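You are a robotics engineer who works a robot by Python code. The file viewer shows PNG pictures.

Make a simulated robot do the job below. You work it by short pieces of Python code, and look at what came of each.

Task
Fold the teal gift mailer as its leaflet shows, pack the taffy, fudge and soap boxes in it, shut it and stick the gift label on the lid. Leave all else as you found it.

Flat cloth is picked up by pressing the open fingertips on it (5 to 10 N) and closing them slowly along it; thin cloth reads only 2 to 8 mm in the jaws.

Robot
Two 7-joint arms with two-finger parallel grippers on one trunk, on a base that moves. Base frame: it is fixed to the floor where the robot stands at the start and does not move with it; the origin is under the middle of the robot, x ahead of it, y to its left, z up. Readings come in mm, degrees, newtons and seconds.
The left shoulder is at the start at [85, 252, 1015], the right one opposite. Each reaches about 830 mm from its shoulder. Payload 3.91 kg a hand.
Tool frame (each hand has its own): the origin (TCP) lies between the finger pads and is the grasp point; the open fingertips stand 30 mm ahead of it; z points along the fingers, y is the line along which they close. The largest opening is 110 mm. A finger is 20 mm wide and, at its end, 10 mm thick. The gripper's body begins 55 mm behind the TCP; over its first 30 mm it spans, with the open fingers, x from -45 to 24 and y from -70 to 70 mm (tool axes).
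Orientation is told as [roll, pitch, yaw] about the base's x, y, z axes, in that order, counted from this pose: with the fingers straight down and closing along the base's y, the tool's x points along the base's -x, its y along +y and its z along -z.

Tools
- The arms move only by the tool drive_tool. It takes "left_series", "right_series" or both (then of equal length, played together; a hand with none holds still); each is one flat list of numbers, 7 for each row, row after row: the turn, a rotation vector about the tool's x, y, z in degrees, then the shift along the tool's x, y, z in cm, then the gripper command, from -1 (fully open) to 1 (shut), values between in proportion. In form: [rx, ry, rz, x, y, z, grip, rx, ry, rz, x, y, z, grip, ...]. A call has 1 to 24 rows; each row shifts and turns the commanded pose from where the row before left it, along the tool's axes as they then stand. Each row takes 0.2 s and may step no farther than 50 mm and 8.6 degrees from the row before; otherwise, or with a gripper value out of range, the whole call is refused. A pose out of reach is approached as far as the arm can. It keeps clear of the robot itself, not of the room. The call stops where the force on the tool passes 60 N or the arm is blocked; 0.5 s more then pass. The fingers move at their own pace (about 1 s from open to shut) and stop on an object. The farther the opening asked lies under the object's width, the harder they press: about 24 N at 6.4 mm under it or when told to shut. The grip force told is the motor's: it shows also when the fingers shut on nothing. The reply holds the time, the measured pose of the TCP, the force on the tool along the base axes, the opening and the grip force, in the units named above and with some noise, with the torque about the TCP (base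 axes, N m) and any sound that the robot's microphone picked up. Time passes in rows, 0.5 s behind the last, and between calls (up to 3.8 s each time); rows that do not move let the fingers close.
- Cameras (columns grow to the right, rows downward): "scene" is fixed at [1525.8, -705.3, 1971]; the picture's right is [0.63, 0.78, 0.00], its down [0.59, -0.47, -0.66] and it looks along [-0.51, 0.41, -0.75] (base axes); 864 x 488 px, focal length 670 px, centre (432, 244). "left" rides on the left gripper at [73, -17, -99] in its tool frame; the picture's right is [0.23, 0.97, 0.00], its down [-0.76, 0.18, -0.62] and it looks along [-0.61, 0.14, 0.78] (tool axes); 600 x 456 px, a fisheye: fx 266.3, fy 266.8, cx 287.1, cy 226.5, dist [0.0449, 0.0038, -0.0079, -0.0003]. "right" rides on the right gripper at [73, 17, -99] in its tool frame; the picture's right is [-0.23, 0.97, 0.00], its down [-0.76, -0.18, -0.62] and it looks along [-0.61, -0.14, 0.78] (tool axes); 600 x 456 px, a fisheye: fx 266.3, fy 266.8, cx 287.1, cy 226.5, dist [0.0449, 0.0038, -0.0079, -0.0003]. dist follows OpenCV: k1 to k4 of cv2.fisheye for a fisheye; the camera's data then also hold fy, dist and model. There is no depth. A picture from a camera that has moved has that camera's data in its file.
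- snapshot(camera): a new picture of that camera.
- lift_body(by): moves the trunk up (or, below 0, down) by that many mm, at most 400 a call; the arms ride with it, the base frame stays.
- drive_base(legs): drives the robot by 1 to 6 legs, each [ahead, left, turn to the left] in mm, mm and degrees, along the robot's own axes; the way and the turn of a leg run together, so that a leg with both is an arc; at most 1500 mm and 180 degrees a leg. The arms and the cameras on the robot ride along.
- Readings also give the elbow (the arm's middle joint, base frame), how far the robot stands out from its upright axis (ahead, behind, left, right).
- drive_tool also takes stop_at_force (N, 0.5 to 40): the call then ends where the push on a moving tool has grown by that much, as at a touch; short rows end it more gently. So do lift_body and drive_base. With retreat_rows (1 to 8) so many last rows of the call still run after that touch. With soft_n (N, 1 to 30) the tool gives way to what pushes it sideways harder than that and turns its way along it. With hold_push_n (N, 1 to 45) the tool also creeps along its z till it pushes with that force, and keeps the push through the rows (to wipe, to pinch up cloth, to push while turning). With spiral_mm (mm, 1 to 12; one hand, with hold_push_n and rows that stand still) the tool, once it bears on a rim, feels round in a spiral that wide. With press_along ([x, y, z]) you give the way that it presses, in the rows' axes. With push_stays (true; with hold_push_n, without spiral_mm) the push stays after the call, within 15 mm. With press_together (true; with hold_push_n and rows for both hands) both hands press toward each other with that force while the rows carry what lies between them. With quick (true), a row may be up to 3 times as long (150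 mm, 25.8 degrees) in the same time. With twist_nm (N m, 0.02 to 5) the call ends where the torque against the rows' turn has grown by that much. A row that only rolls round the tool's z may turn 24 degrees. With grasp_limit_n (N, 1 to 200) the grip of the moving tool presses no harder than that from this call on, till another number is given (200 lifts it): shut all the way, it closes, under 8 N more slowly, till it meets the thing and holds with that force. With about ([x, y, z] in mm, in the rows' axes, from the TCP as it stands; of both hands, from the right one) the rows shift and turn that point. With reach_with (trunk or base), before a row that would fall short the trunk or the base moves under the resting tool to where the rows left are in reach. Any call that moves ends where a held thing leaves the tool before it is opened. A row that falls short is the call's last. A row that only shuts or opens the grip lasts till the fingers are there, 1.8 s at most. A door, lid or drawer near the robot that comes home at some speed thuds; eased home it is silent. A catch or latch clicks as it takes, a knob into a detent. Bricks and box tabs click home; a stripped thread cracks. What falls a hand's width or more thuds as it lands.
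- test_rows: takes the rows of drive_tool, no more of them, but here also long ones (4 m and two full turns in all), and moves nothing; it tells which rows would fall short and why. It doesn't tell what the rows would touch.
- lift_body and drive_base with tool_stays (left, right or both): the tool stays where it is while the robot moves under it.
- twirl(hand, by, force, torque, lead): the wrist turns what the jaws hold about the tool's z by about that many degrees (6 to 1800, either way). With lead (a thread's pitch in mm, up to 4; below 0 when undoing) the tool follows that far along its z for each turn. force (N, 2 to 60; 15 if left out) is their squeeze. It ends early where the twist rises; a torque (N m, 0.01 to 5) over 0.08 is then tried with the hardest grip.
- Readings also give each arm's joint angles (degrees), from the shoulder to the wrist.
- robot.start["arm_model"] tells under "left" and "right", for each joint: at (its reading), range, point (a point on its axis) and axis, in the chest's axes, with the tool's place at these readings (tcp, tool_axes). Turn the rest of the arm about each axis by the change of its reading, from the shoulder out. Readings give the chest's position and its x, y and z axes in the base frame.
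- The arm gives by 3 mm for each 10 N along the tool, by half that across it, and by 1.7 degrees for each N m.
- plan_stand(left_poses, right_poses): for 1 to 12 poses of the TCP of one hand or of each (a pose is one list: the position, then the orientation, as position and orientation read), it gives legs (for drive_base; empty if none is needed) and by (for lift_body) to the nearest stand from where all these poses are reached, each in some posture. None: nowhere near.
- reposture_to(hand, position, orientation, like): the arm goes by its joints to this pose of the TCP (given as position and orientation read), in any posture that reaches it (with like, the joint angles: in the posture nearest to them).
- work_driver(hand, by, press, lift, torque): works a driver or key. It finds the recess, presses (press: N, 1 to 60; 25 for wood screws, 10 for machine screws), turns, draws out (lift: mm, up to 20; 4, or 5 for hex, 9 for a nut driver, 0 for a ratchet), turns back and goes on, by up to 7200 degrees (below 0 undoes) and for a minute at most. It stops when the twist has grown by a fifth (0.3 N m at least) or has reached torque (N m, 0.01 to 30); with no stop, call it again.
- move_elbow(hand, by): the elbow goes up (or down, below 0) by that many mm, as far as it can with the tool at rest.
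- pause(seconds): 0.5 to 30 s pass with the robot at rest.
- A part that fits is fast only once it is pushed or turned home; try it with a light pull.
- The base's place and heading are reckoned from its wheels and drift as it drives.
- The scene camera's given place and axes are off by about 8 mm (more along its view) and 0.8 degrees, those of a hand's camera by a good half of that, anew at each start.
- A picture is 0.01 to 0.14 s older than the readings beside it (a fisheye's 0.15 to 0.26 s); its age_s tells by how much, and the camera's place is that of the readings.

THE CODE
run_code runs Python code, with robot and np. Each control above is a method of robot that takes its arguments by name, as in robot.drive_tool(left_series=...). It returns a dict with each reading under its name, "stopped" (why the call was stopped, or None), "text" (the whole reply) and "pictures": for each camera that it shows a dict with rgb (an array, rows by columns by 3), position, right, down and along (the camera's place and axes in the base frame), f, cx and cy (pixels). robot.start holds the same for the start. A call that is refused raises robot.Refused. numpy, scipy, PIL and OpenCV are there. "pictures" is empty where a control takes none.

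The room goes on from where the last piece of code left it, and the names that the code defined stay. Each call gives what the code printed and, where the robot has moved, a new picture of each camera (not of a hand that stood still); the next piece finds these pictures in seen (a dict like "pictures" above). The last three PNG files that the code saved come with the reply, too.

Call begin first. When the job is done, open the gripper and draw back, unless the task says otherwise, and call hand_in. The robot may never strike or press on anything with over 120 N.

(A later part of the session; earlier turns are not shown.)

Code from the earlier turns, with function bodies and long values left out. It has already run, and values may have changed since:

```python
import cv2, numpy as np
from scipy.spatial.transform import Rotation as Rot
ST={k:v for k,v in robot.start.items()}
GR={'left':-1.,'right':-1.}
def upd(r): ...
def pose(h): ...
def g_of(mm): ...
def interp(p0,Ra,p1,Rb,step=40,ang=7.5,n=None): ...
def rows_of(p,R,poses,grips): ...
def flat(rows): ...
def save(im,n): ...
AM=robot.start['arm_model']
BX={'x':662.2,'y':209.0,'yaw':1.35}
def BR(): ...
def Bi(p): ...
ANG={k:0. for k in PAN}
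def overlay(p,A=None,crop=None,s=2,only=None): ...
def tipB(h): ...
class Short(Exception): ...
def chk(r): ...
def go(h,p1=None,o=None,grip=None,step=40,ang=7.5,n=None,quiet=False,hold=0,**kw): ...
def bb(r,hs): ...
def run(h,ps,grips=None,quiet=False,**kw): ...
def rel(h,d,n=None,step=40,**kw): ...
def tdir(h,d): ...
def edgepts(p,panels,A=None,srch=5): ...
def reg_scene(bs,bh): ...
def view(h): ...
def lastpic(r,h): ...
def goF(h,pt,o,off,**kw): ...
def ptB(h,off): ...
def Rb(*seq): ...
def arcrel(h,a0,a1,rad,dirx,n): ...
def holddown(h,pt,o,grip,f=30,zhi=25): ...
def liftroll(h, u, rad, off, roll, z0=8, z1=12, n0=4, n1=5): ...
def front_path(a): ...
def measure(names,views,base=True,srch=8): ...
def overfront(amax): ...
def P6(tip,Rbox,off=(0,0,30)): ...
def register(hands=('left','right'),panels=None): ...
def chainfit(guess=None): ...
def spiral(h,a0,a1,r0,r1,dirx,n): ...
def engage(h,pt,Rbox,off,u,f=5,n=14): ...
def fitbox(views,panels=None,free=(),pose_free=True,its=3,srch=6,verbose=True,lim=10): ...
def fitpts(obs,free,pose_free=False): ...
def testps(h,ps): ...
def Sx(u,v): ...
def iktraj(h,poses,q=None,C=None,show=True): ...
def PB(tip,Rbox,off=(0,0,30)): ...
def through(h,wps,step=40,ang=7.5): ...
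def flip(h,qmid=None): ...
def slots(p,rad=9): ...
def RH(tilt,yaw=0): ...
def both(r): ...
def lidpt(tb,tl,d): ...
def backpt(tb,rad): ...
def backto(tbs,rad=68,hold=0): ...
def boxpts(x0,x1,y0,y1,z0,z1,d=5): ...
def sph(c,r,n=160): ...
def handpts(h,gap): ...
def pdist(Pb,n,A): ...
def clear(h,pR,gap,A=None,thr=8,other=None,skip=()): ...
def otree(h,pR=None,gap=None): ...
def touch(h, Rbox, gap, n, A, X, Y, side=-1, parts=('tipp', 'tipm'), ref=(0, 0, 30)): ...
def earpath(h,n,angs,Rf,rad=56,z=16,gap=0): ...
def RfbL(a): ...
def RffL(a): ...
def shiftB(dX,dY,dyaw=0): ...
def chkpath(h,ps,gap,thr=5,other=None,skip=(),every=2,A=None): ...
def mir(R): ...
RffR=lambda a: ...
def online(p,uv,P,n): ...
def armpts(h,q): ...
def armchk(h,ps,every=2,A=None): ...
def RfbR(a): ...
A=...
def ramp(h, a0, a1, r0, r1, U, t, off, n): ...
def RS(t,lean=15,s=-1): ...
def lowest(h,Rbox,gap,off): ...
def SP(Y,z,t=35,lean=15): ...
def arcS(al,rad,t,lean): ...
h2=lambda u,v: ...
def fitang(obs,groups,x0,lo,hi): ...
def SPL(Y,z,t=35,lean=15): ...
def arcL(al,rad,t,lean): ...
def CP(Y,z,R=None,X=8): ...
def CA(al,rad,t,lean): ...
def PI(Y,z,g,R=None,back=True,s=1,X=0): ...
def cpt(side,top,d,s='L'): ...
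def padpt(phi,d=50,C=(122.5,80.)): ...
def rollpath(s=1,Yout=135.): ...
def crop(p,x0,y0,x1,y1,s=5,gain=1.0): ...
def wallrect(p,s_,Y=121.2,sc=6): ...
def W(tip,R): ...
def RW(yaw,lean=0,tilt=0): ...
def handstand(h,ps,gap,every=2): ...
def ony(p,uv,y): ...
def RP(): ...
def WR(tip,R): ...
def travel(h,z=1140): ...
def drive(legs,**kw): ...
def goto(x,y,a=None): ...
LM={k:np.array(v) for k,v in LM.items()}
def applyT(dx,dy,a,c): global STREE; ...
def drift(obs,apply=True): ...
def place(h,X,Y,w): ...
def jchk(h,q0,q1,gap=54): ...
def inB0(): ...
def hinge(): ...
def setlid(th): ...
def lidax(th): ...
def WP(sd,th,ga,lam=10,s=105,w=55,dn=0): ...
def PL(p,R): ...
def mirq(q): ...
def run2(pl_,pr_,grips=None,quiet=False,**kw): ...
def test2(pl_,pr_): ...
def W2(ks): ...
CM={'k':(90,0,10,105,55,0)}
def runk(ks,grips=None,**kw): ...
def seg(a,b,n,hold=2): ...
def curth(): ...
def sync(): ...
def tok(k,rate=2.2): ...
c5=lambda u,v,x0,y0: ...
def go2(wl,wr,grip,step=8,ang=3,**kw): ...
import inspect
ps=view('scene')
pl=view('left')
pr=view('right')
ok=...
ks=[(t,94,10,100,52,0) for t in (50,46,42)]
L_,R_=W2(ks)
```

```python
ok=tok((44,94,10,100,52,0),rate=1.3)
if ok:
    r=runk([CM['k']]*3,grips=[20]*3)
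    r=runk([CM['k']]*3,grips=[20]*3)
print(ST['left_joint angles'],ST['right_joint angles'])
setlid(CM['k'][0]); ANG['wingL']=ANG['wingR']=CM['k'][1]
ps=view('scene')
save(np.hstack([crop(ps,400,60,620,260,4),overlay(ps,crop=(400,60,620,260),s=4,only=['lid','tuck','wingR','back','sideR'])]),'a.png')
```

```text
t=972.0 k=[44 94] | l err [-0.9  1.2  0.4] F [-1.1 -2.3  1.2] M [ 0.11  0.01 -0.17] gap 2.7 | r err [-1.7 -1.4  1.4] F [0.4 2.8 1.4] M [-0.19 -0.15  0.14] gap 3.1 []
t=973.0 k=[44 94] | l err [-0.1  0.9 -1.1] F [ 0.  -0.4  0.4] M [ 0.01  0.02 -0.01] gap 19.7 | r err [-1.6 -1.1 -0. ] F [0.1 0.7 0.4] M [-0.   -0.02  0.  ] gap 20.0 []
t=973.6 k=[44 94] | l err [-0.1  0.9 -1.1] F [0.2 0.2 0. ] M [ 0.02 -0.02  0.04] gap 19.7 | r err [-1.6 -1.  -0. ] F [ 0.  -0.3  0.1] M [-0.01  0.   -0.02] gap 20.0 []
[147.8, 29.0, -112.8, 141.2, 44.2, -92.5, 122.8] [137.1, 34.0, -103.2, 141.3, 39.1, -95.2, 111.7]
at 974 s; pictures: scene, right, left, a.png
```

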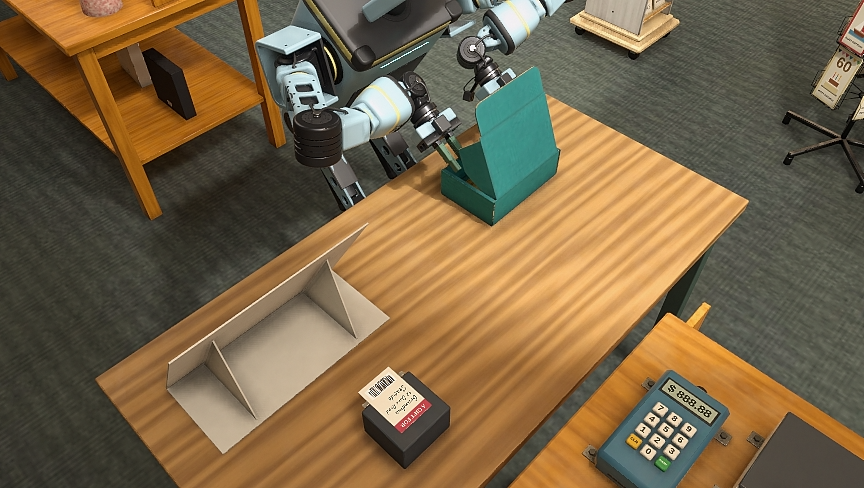

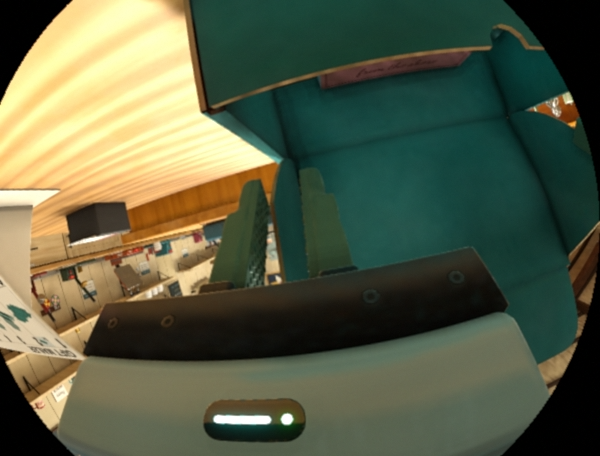

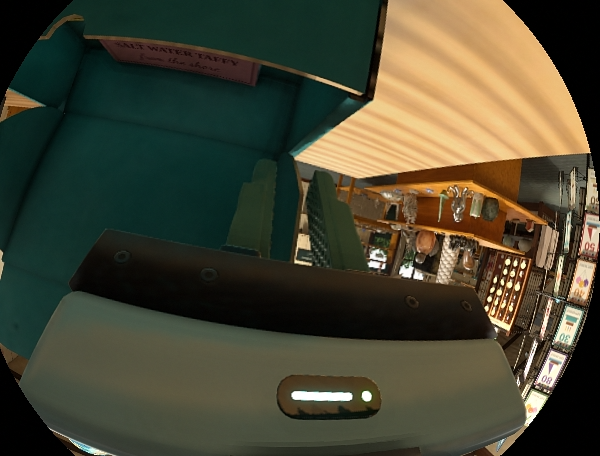

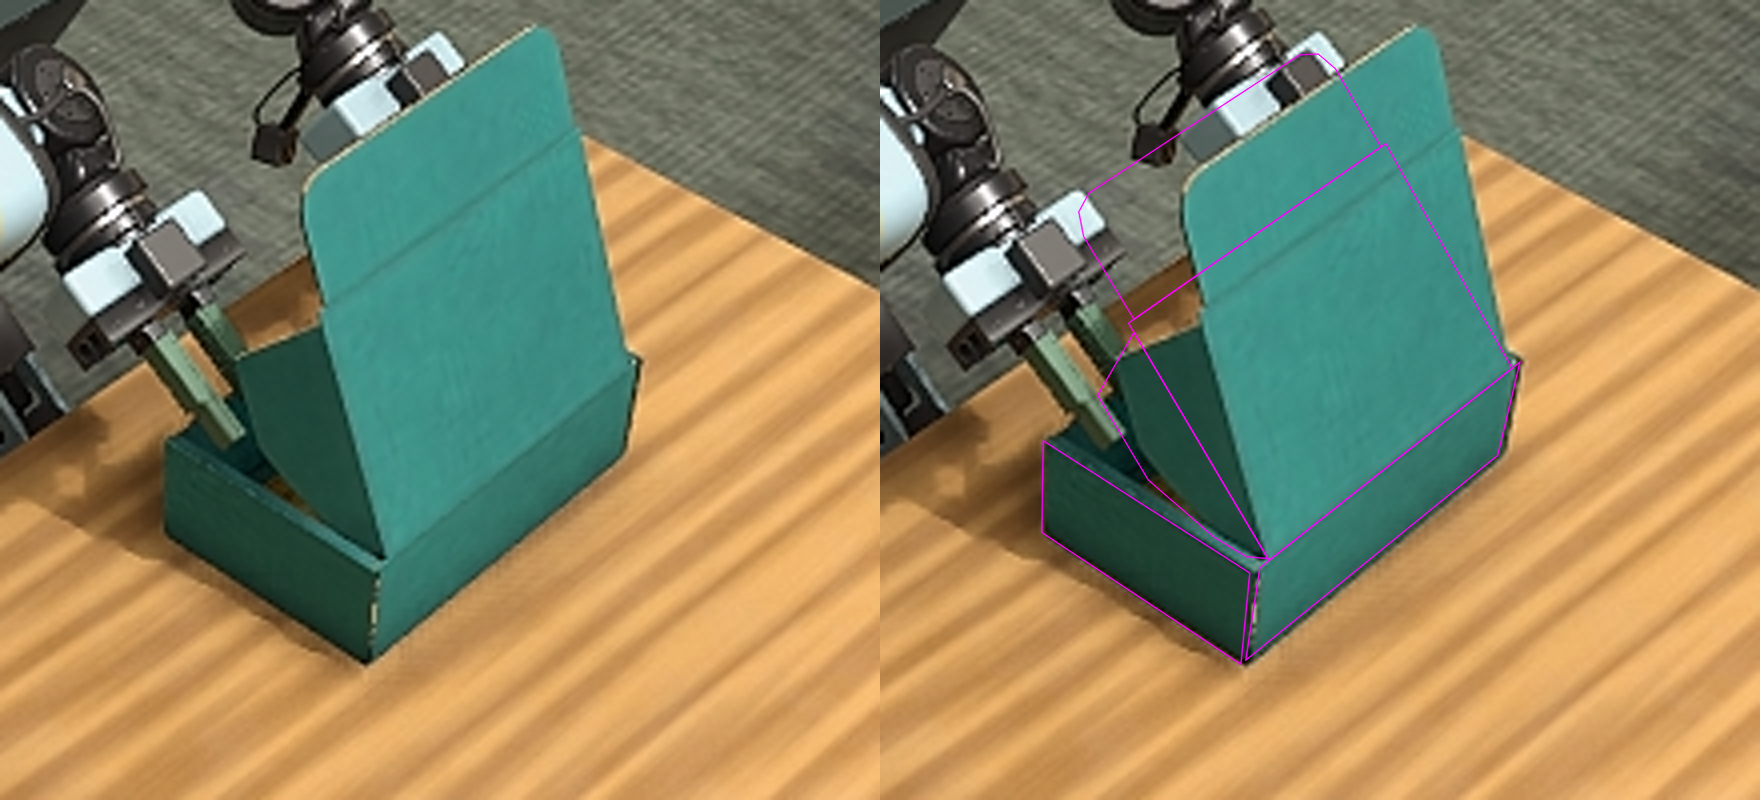

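```python
pl0,Rl0=pose('left'); pr0,Rr0=pose('right')
wl=[(pl0-Rl0[:,2]*30,Rl0),(pl0-Rl0[:,2]*50+BR()@np.array([0,50,10.]),Rl0)]
wr=[(pr0-Rr0[:,2]*30,Rr0),(pr0-Rr0[:,2]*50+BR()@np.array([0,-50,10.]),Rr0)]
a,b=go2(wl,wr,20,step=10)
print(test2(a,b))
r=run2(a,b,20,grasp_limit_n=200)
ps=view('scene'); pl=view('left'); pr=view('right')
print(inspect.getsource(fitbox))
setlid(66); ANG['wingL']=ANG['wingR']=85
A=['lid','tuck','wingR','wingL','back','sideR','sideL','front']
save(overlay(ps,crop=(400,60,620,260),s=4,only=A),'a.png')
save(np.hstack([crop(pl,0,0,600,300,2,1.6)]),'b.png');save(np.hstack([crop(pr,0,0,600,300,2,1.6)]),'c.png')
```

```text
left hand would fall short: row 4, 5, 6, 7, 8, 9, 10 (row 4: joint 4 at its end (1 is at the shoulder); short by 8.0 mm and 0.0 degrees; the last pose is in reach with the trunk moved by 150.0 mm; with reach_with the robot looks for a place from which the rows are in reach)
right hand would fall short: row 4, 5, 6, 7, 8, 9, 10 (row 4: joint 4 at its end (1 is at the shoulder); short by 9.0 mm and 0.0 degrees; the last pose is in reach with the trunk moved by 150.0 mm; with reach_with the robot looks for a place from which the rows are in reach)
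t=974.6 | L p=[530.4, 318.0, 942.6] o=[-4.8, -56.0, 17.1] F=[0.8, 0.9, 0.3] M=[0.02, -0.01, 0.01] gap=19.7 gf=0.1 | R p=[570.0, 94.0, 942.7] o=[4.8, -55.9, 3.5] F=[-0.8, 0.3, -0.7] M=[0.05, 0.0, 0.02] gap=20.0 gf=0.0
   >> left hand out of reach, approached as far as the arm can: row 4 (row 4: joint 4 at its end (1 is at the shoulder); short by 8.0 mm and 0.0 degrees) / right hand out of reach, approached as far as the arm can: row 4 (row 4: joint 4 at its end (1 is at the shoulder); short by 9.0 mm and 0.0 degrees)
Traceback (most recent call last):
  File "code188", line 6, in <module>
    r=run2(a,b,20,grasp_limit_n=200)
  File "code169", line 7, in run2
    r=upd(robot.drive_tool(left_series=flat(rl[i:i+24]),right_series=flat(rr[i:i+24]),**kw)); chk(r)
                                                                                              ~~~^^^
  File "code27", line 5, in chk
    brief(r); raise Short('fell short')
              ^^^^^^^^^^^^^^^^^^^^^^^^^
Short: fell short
at 975 s; pictures: scene, right, left
```

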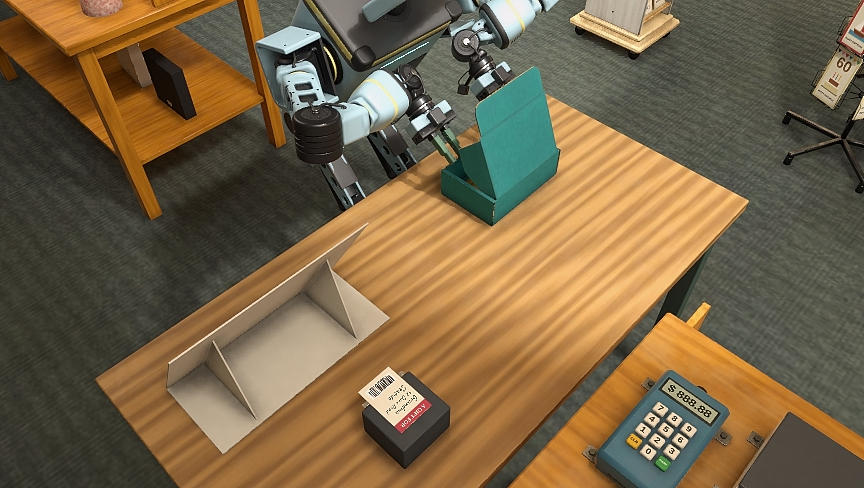

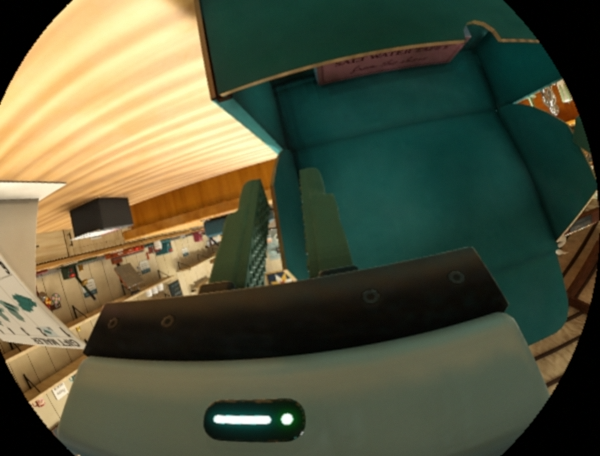

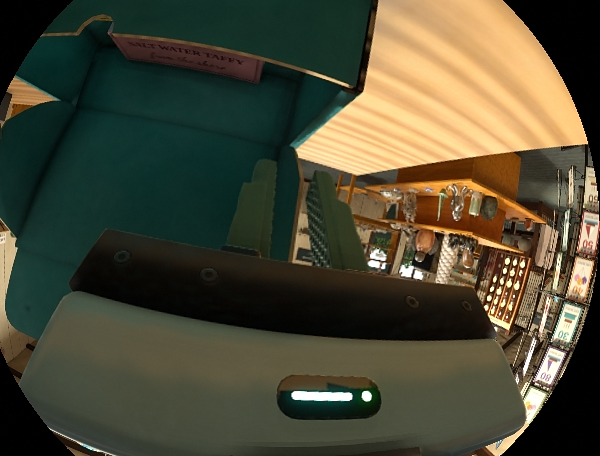

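```python
pl0,Rl0=pose('left'); pr0,Rr0=pose('right')
print(tipB('left'),tipB('right'))
wl=[(pl0+BR()@np.array([4,75,0.]),Rl0)]
wr=[(pr0+BR()@np.array([4,-75,0.]),Rr0)]
a,b=go2(wl,wr,20,step=10)
t=test2(a,b); print(t)
if 'every row' in t:
    r=run2(a,b,20,stop_at_force=10)
ps=view('scene'); pl=view('left'); pr=view('right')
setlid(66); ANG['wingL']=ANG['wingR']=85
A=['lid','tuck','wingR','wingL','back','sideR','sideL','front']
save(overlay(ps,crop=(400,60,620,260),s=4,only=A),'a.png')
save(np.hstack([crop(pl,0,0,600,400,2,1.6)]),'b.png');save(np.hstack([crop(pr,0,0,600,400,2,1.6)]),'c.png')
```

```text
[-39.27 113.78 125.88] [ -39.94 -114.57  125.94]
left hand would fall short: row 1, 2, 3, 4, 5, 6, 7, 8 (row 1: joint 4 at its end (1 is at the shoulder); short by 8.0 mm and 0.0 degrees; the last pose is in reach with the trunk moved by 100.0 mm; with reach_with the robot looks for a place from which the rows are in reach)
right hand would fall short: row 1, 2, 3, 4, 5, 6, 7, 8 (row 1: joint 4 at its end (1 is at the shoulder); short by 7.0 mm and 0.0 degrees; the last pose is in reach with the trunk moved by 100.0 mm; with reach_with the robot looks for a place from which the rows are in reach)
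at 975 s; pictures: scene, a.png, b.png, c.png
```

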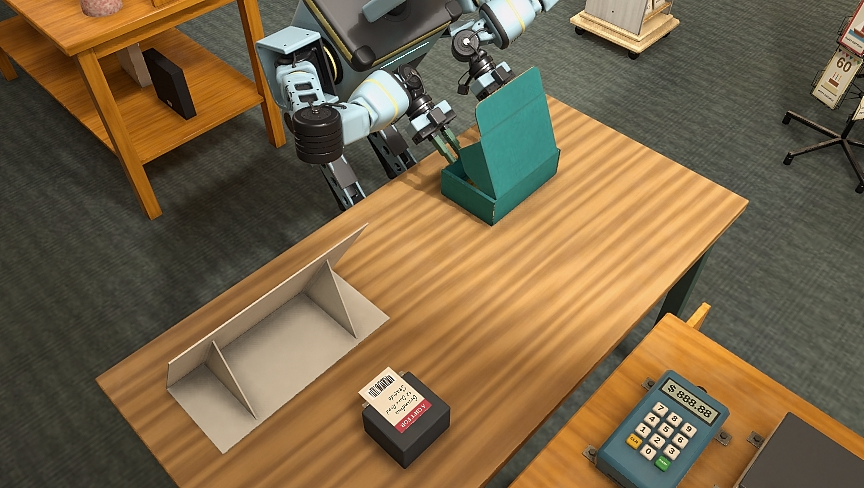

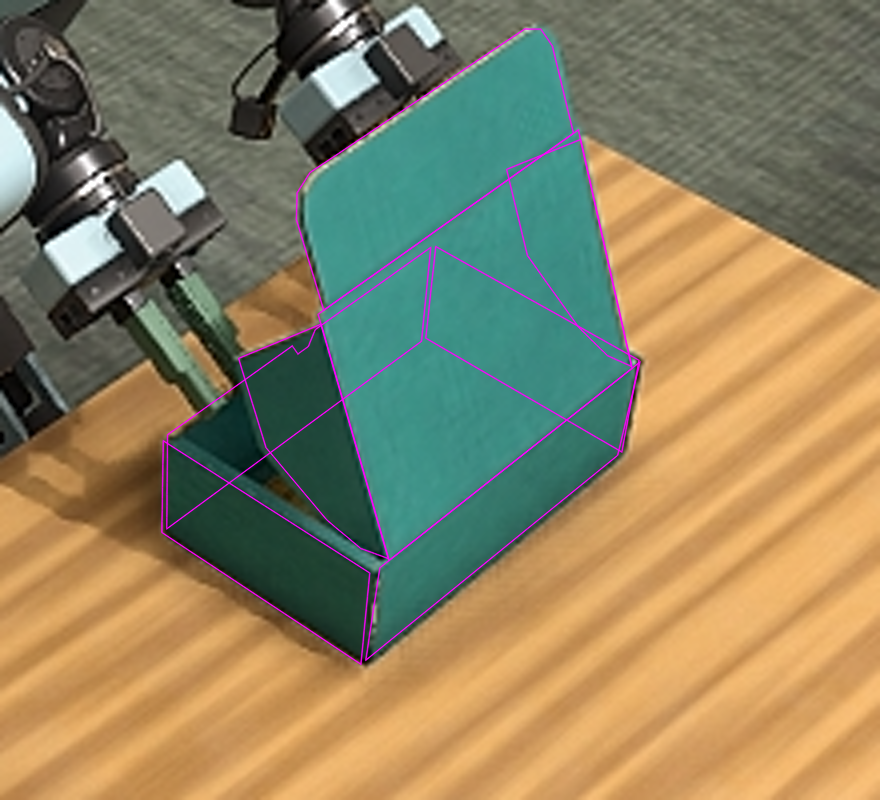

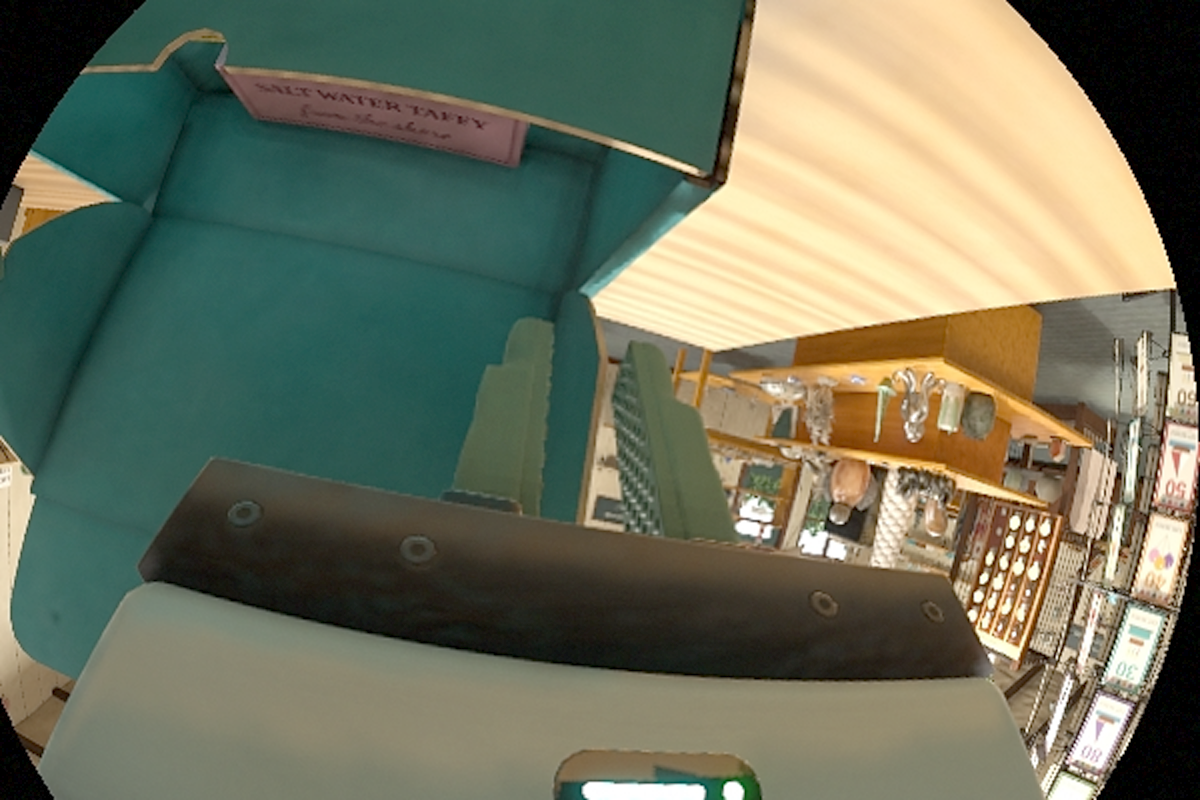

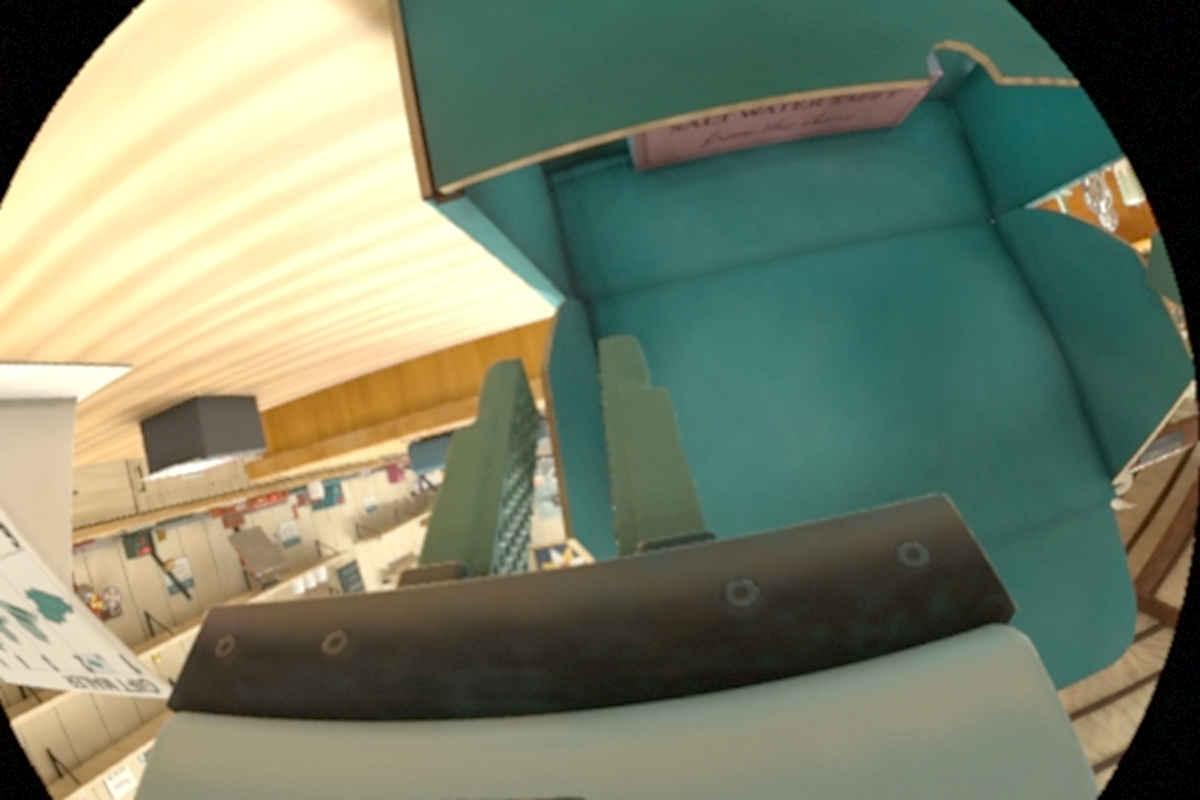

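```python
pl0,Rl0=pose('left'); pr0,Rr0=pose('right')
def outw(p,R,sd): return [(p+R[:,2]*10+BR()@np.array([0,sd*8,0.]),R),(p+R[:,2]*14+BR()@np.array([6,sd*40,0.]),R),(p+R[:,2]*14+BR()@np.array([20,sd*90,0.]),R)]
a,b=go2(outw(pl0,Rl0,1),outw(pr0,Rr0,-1),20,step=14)
t=test2(a,b); print(t)
if 'every row' in t:
    r=run2(a,b,20,stop_at_force=10)
print(tipB('left'),tipB('right'))
print({k:Bi(v).round() for k,v in LM.items()})
```

```text
left hand would fall short: row 3, 5, 7 (row 3: joint 4 at its end (1 is at the shoulder); short by 10.0 mm and 0.0 degrees; the last pose is in reach with the trunk moved by 50.0 mm; with reach_with the robot looks for a place from which the rows are in reach)
[-39.27 113.78 125.88] [ -39.94 -114.57  125.94]
{'sBR': array([ -92., -907.,    2.]), 'sBL': array([ -88., -484.,    2.]), 'sTL': array([  59., -486.,  264.]), 'sTR': array([  62., -908.,  270.]), 'pRR': array([ 100., -908.,    2.]), 'pRL': array([ 105., -485.,    2.]), 'legR': array([-166., -912., -800.]), 'legL': array([-146.,  283., -800.]), 'soap': array([ 228., -842.,   20.]), 'tNR': array([-212., -987.,    0.]), 'disp': array([ 302., -641.,    0.]), 'labFL': array([ 221., -595.,   74.]), 'labFR': array([ 220., -672.,   75.]), 'labRR': array([ 334., -677.,   76.])}
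at 975 s; pictures: scene
```

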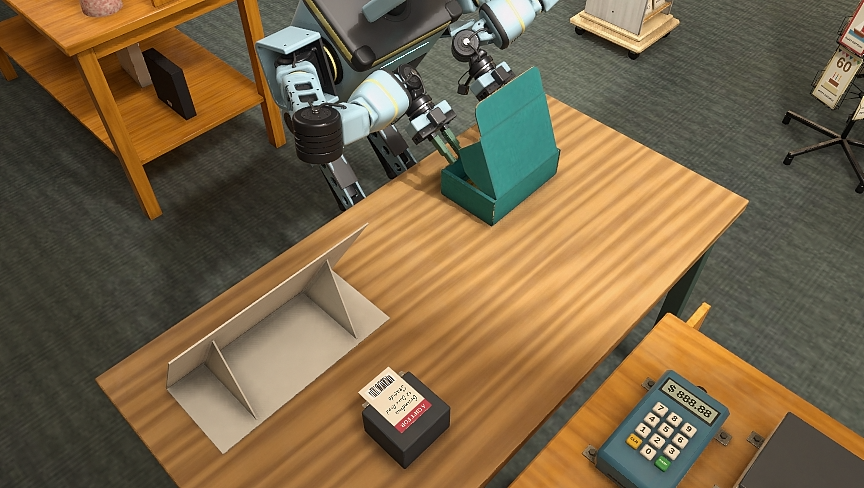

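```python
print(ST['trunk travel left (down, up)'],ST['chest position'])
r=upd(robot.lift_body(by=100,tool_stays='both')); both(r); print(ST['trunk travel left (down, up)'],ST['chest position'],ST['left_joint angles'],ST['right_joint angles'])
pl0,Rl0=pose('left'); pr0,Rr0=pose('right')
print(tipB('left'),tipB('right'))
def outw(p,R,sd): return [(p+BR()@np.array([0,sd*40,0.]),R),(p+BR()@np.array([10,sd*100,0.]),R)]
a,b=go2(outw(pl0,Rl0,1),outw(pr0,Rr0,-1),20,step=14)
t=test2(a,b); print(t)
if 'every row' in t:
    r=run2(a,b,20,stop_at_force=10)
print(tipB('left'),tipB('right'))
```

```text
[-299.0, 216.0] [166.7, 148.5, 1047.7]
t=976.8 | L tipB=[-38.88 114.   125.4 ] o=[ -4.8  -55.8    6.91] F=[0.4, -0.3, 0.6] M=[0.02, -0.07, 0.01] gap=19.7 gf=0.1 | R tipB=[ -39.34 -114.84  125.44] o=[  4.2  -55.7   -6.09] F=[-0.4, 0.9, 0.5] M=[0.02, 0.02, -0.03] gap=20.0 gf=0.1
   chest [149.0, 145.7, 1142.7] elbows [419.7, 550.4, 1205.5] [521.9, -200.0, 1153.5]
[-399.0, 116.0] [149.0, 145.7, 1142.7] [132.9, 23.0, -124.6, 138.5, 30.6, -92.8, 132.1] [123.0, 30.6, -115.2, 138.4, 24.7, -93.9, 118.3]
[-38.88 114.   125.4 ] [ -39.34 -114.84  125.44]
left hand would fall short: row 8 (row 8: joint 4 at its end (1 is at the shoulder); short by 13.0 mm and 0.0 degrees; the last pose is in reach with the trunk moved by 50.0 mm; with reach_with the robot looks for a place from which the rows are in reach)
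[-38.88 114.   125.4 ] [ -39.34 -114.84  125.44]
at 977 s; pictures: scene
```

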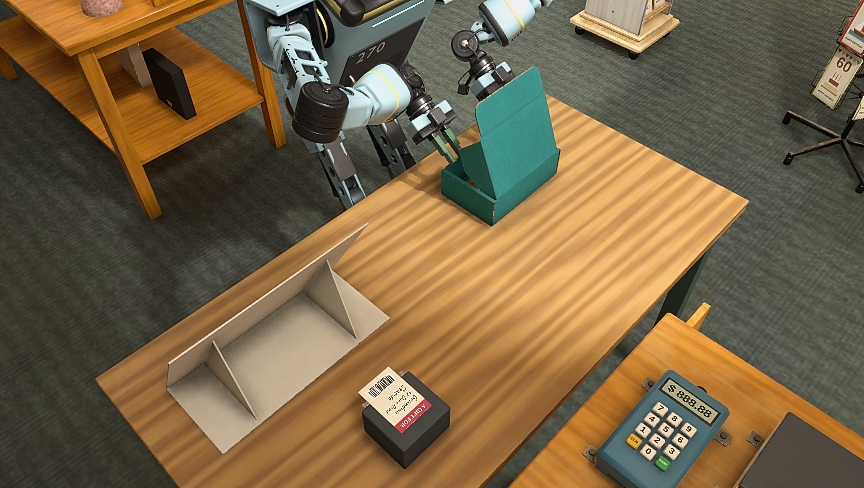

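```python
def outw(p,R,sd): return [(p+BR()@np.array([0,sd*40,0.]),R),(p+BR()@np.array([30,sd*100,0.]),R)]
a,b=go2(outw(pl0,Rl0,1),outw(pr0,Rr0,-1),20,step=14)
t=test2(a,b); print(t)
if 'every row' in t:
    r=run2(a,b,20,stop_at_force=10)
print(tipB('left'),tipB('right'))
def TP(th,be,d=58,yt=97,sg=1,dn=0):
    es,ew=lidax(th); b=np.radians(be); t=np.cos(b)*es+np.sin(b)*ew; n=np.cos(b)*ew-np.sin(b)*es
    P=hinge()+160*es+d*t+dn*n+np.array([0,yt,0.]); z=np.array([0,-1.,0]); x=sg*t
    return PB(P,np.c_[x,np.cross(z,x),z])
print(AM['left']['range'])
for sg in(1,-1):
    print('sg',sg)
    ps=interp(*pose('left'),*TP(66,0,yt=190,sg=sg),60,20)+[TP(66,0,sg=sg)]+[TP(66-b*.1,b,sg=sg) for b in(25,50,75,100)]
    iktraj('left',ps)
```

```text
every row is in reach
t=981.8 | L tipB=[ -9.95 214.01 125.69] o=[ -4.7  -55.8    6.91] F=[-0.2, -0.4, -0.3] M=[0.0, -0.02, 0.01] gap=19.7 gf=0.1 | R tipB=[ -11.47 -214.79  125.94] o=[  4.2  -55.7   -6.19] F=[-0.2, 0.7, -0.5] M=[-0.02, 0.04, -0.03] gap=20.0 gf=0.1
   chest [149.0, 145.7, 1142.7] elbows [323.5, 664.2, 1174.3] [461.5, -310.2, 1162.7]
   Fbox [-0.3 -0.4 -0.3] [-0.1  0.7 -0.5]
[ -9.95 214.01 125.69] [ -11.47 -214.79  125.94]
[[-66.0, 170.0], [-23.0, 147.0], [-147.0, 147.0], [2.0, 144.0], [-164.0, 164.0], [-115.0, 115.0], [-172.0, 172.0]]
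sg 1
l [-10. 210. 141.] [117.  61. -98. 138.  41. -70. 101.] err 0 0 elbow [ 272.  700. 1128.] wrist [ 413.  427. 1098.]
l [-10. 205. 158.] [111.  66. -84. 131.  65. -61.  93.] err 0 0 elbow [ 248.  710. 1121.] wrist [ 441.  469. 1131.]
l [-10. 200. 179.] [107.  67. -76. 123.  89. -57.  84.] err 0 0 elbow [ 237.  713. 1114.] wrist [ 470.  514. 1148.]
l [-10. 196. 202.] [100.  67. -67. 114. 111. -57.  77.] err 0 0 elbow [ 235.  713. 1100.] wrist [ 497.  556. 1148.]
l [ -9. 192. 227.] [ 89.  64. -55. 106. 127. -61.  75.] err 0 0 elbow [ 240.  707. 1071.] wrist [ 518.  590. 1134.]
l [ -7. 190. 253.] [ 74.  57. -36. 100. 134. -67.  82.] err 0 0 elbow [ 247.  689. 1020.] wrist [ 532.  612. 1110.]
l [ -3. 190. 281.] [ 63.  44. -16.  97. 133. -72.  96.] err 0 0 elbow [259. 646. 952.] wrist [ 538.  621. 1081.]
l [ -3.  97. 281.] [ 64.  33. -19. 102. 120. -66. 104.] err 0 0 elbow [297. 597. 924.] wrist [ 555.  529. 1081.]
l [-31.  97. 261.] [ 56.  29. -12. 108. 114. -70.  79.] err 0 0 elbow [274. 576. 891.] wrist [ 527.  524. 1061.]
l [-49.  97. 233.] [ 50.  26.  -9. 111. 111. -72.  50.] err 0 0 elbow [251. 559. 868.] wrist [ 510.  521. 1033.]
l [-53.  97. 202.] [ 46.  24.  -7. 110. 110. -74.  18.] err 0 0 elbow [235. 547. 854.] wrist [ 505.  520. 1002.]
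l [-45.  97. 174.] [ 45.  23.  -8. 106. 109. -76. -14.] err 0 0 elbow [231. 538. 848.] wrist [513. 522. 974.]
sg -1
l [ -3. 208. 152.] [ 110.   66. -103.  142.    7.  -64.   91.] err 0 0 elbow [ 245.  710. 1107.] wrist [ 376.  437. 1049.]
l [  1. 202. 179.] [101.  75. -92. 139.   3. -38.  80.] err 0 0 elbow [ 193.  724. 1100.] wrist [ 381.  485. 1049.]
l [  2. 196. 206.] [ 96.  79. -85. 132.   1. -12.  74.] err 0 0 elbow [ 170.  728. 1103.] wrist [ 402.  532. 1050.]
l [  2. 192. 232.] [ 94.  78. -80. 122.  -3.  13.  72.] err 0 0 elbow [ 174.  727. 1100.] wrist [ 437.  572. 1054.]
l [ -0. 190. 257.] [ 93.  73. -74. 110.  -6.  36.  69.] err 0 0 elbow [ 200.  721. 1091.] wrist [ 484.  603. 1064.]
l [ -3. 190. 281.] [ 95.  65. -71.  97.  -9.  58.  67.] err 0 0 elbow [ 242.  708. 1082.] wrist [ 538.  621. 1081.]
l [ -3.  97. 281.] [ 96.  56. -71. 102. -15.  44.  71.] err 0 0 elbow [ 288.  684. 1068.] wrist [ 555.  529. 1081.]
l [-31.  97. 261.] [ 86.  58. -64. 108. -20.  42.  46.] err 0 0 elbow [ 266.  689. 1043.] wrist [ 527.  524. 1061.]
l [-49.  97. 233.] [ 76.  58. -56. 111. -26.  42.  18.] err 0 0 elbow [ 249.  686. 1016.] wrist [ 509.  521. 1033.]
l [-53.  97. 202.] [ 67.  55. -50. 110. -31.  45.  -9.] err 0 0 elbow [239. 676. 986.] wrist [ 505.  520. 1002.]
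l [-45.  97. 174.] [ 61.  50. -44. 106. -37.  49. -36.] err 0 0 elbow [237. 660. 956.] wrist [513. 522. 974.]
at 982 s; pictures: scene, right, left
```

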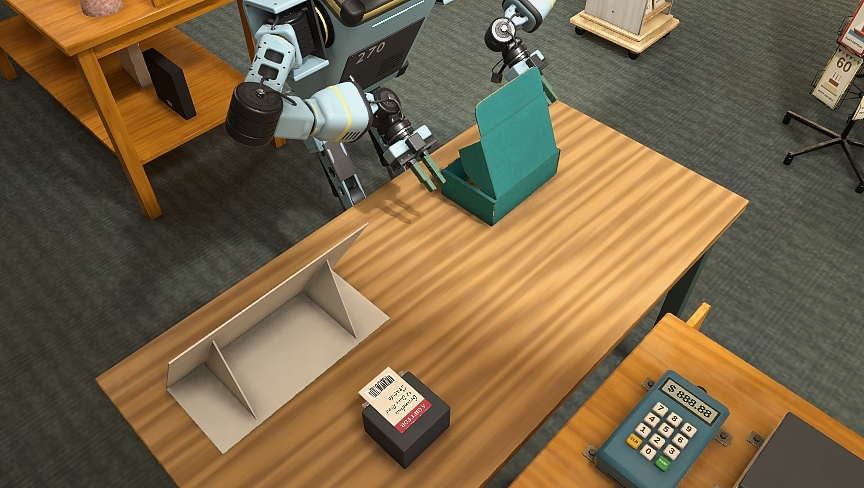

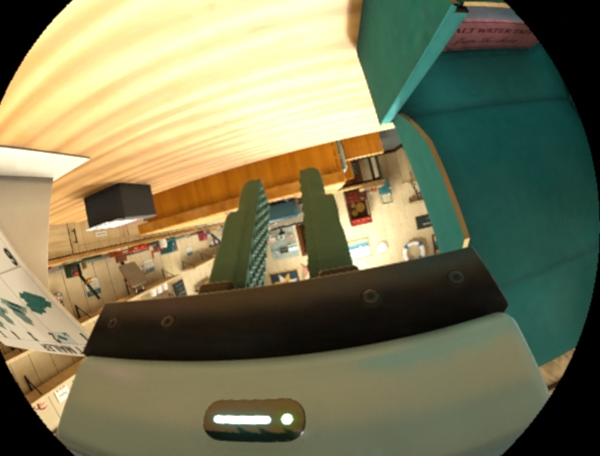

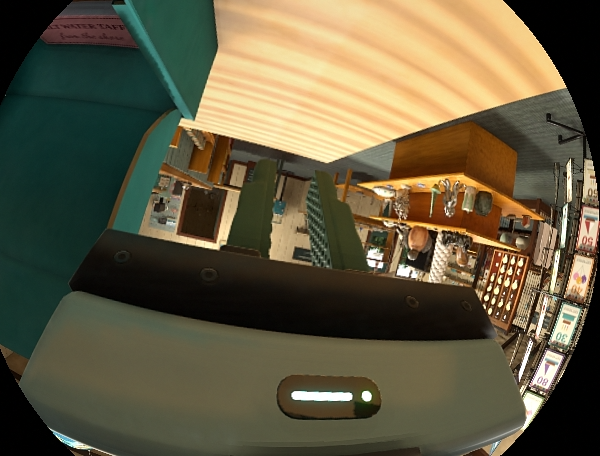

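```python
ps_=view('scene'); pl=view('left'); pr=view('right')
b0=dict(BX)
fitbox([ps_,pl,pr],panels=['lid','tuck','wingR','wingL','back','sideR','sideL','front'],free=('lid','wingL','wingR'),srch=6,lim=8)
print('theta',180-ANG['back']-ANG['lid'])
ps=through('left',[TP(66,0,yt=200),TP(66,0,yt=150)],step=25,ang=6)
print(testps('left',ps)); print(chkpath('left',ps,40,thr=25), armchk('left',ps))
```

```text
fit {'x': 616.84, 'y': 216.82, 'yaw': 10.53} {'lid': 27.0, 'wingL': 85.0, 'wingR': 85.0} n [104, 18, 11] med 0.3
theta 65.52126717575248
every row is in reach
{} {'stand': 675, 'table': 43, 'box': 146, 'margin': 4}
at 982 s; pictures: scene
```

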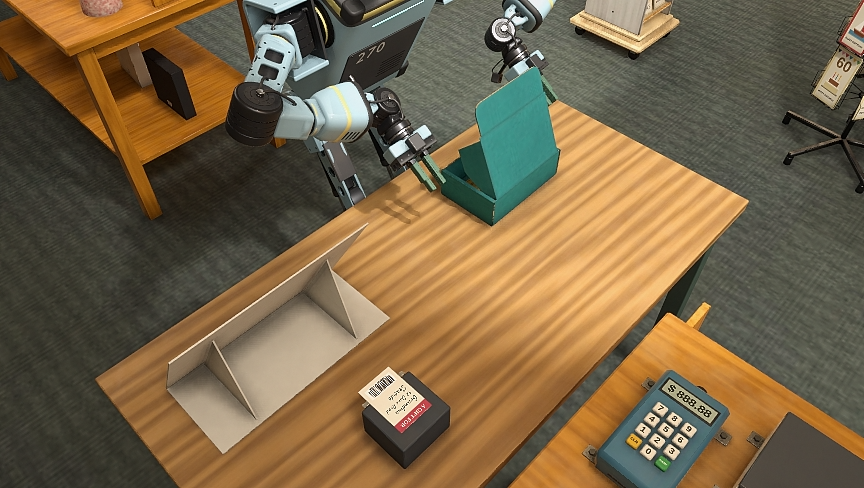

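```python
r=run('left',ps,g_of(40),stop_at_force=None) if False else run('left',ps,g_of(40))
print(ST['left_joint angles'],ST['left_elbow'])
ps_=view('scene'); pl=view('left'); pr=view('right')
A=['lid','tuck','wingR','wingL','back','sideR','sideL','front']
save(overlay(pl,s=2,only=A),'a.png'); save(overlay(pr,s=2,only=A),'b.png'); save(overlay(ps_,crop=(400,20,660,260),s=4,only=A),'c.png')
```

```text
t=987.6 | L tipB=[ -2.84 150.63 281.91] o=[-89.6   65.7    0.27] F=[0.5, -0.9, 0.2] M=[0.02, -0.01, 0.01] gap=39.7 gf=0.1
[79.4, 56.3, -48.2, 99.7, 153.1, -55.0, 80.3] [262.2, 683.7, 1028.5]
at 988 s; pictures: scene, left, a.png, b.png, c.png
```

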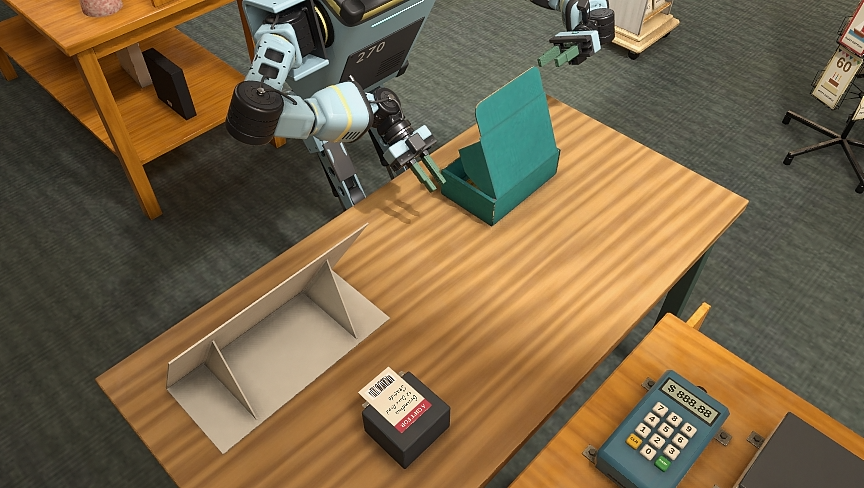

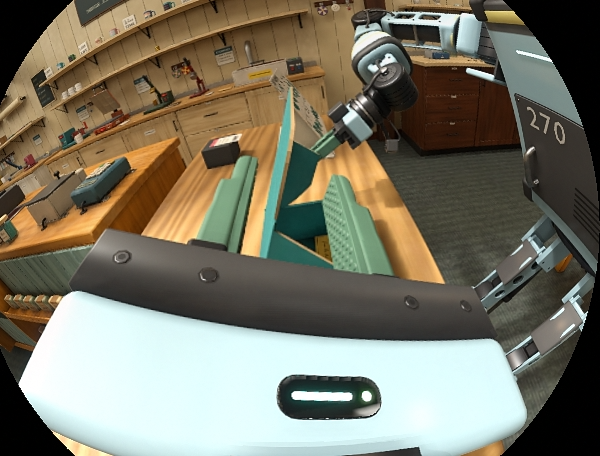

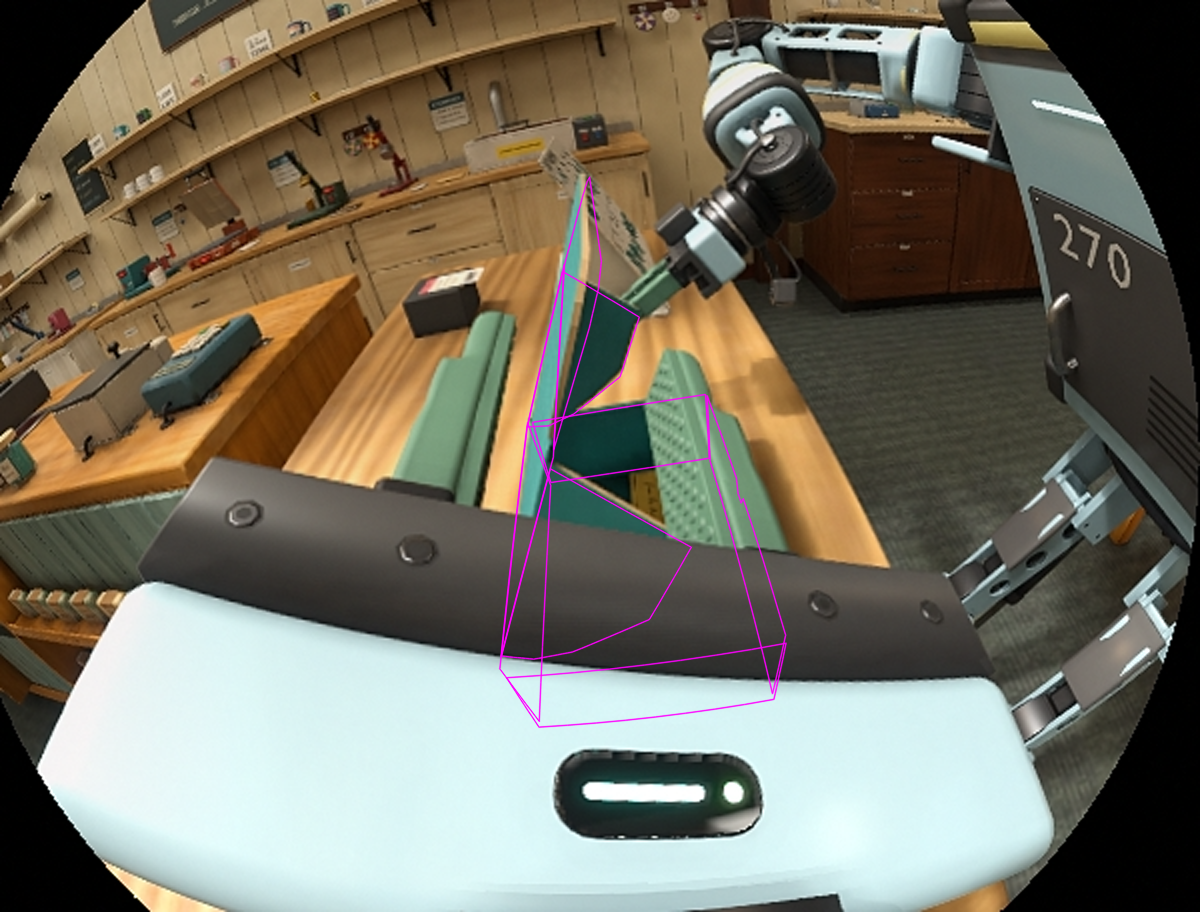

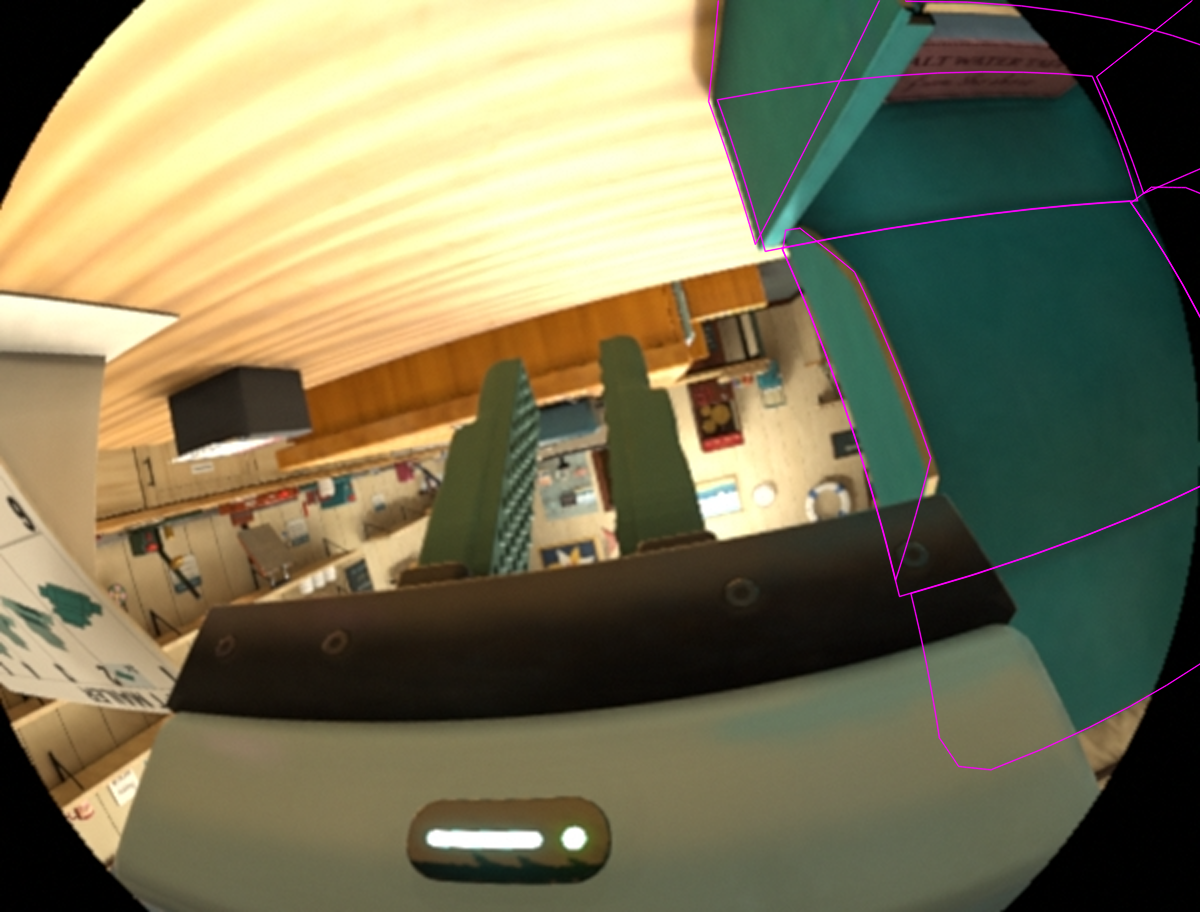

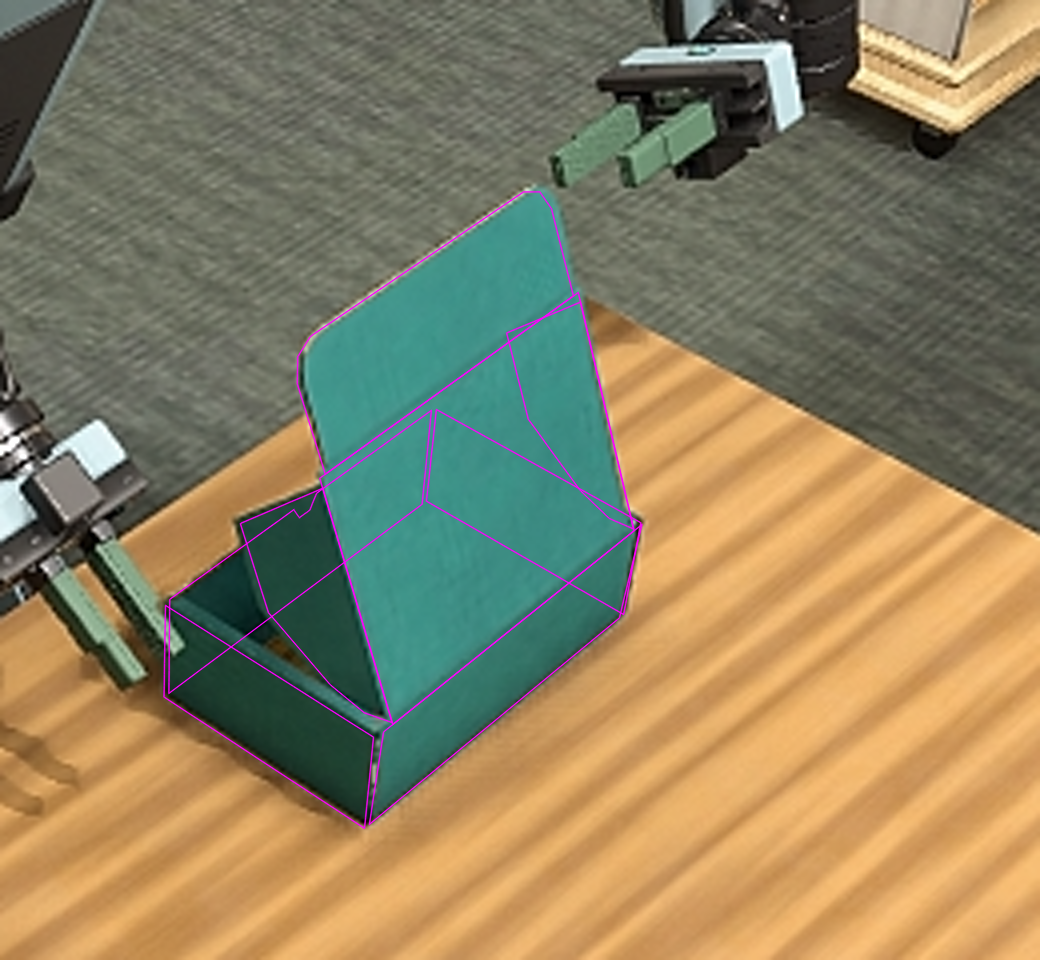

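```python
TK={'k':(66.3,0)}
ps=through('left',[TP(66.3,0,d=56,yt=96)],step=10,ang=3)
r=run('left',ps,g_of(40),stop_at_force=6)
p=TP(66.3,0,d=56,yt=96)
r=run('left',[p]*4,[g_of(25),g_of(15),g_of(10),g_of(10)])
r=run('left',[p]*4,1.0,grasp_limit_n=200)
def trun(ks,grip=None,d=56,yt=96,**kw):
    ps=[TP(a,b,d=d,yt=yt) for a,b in ks]
    rows=rows_of(*TP(*TK['k'],d=d,yt=yt),ps,GR['left'] if grip is None else grip); GR['left']=rows[-1][6]
    r=upd(robot.drive_tool(left_series=flat(rows),**kw)); chk(r)
    if not r['stopped']: TK['k']=ks[-1]
    p,R=pose('left'); q,Q=ps[-1]; F=r.get('left_mean force',r['left_contact_force'])
    print('t=%.1f'%r['time_s'],np.round(ks[-1],1),'err',(BR().T@(p-q)).round(1),np.degrees(Rot.from_matrix(BR().T@R@Q.T@BR()).as_rotvec()).round(1),'F',(BR().T@F).round(1),'M',(BR().T@r['left_moment']).round(2),'gap',r['left_finger_gap'],r['left_grip_force'],r['stopped'])
    return r
r=trun(seg(TK['k'],(64,15),8),stop_at_force=15)
if not r['stopped']: r=trun(seg(TK['k'],(62,32),8),stop_at_force=15)
setlid(TK['k'][0]); ANG['tuck']=TK['k'][1]
ps_=view('scene'); pl=view('left')
save(overlay(pl,s=2,only=A),'a.png'); save(overlay(ps_,crop=(400,20,660,260),s=4,only=A),'c.png')
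```

```text
t=990.1 | L tipB=[ -1.6   94.06 278.73] o=[-90.6   66.1   -0.53] F=[-0.9, -0.1, -0.2] M=[-0.04, 0.01, -0.02] gap=39.7 gf=0.1
t=991.1 | L tipB=[ -0.4  98.  279.8] o=[-90.5   66.9   -0.53] F=[-0.9, 0.2, -0.6] M=[0.01, 0.0, 0.02] gap=10.0 gf=0.0
t=992.0 | L tipB=[ -1.63  95.48 280.03] o=[-89.2   66.3    0.57] F=[-0.8, -0.4, 0.4] M=[-0.01, 0.04, -0.06] gap=2.2 gf=23.8
t=994.2 [64 15] err [-0.5  1.   1.3] [ 0.3  0.  -0. ] F [-0.8  0.   2.4] M [ 0.09  0.2  -0.05] gap 2.2 24.3 None
t=996.4 [62 32] err [ 1.1 -0.7  2.3] [ 0.2 -0.3  0.3] F [1.6 1.5 4. ] M [-0.05  0.07 -0.06] gap 2.2 24.3 None
at 996 s; pictures: scene, left, a.png, c.png
```

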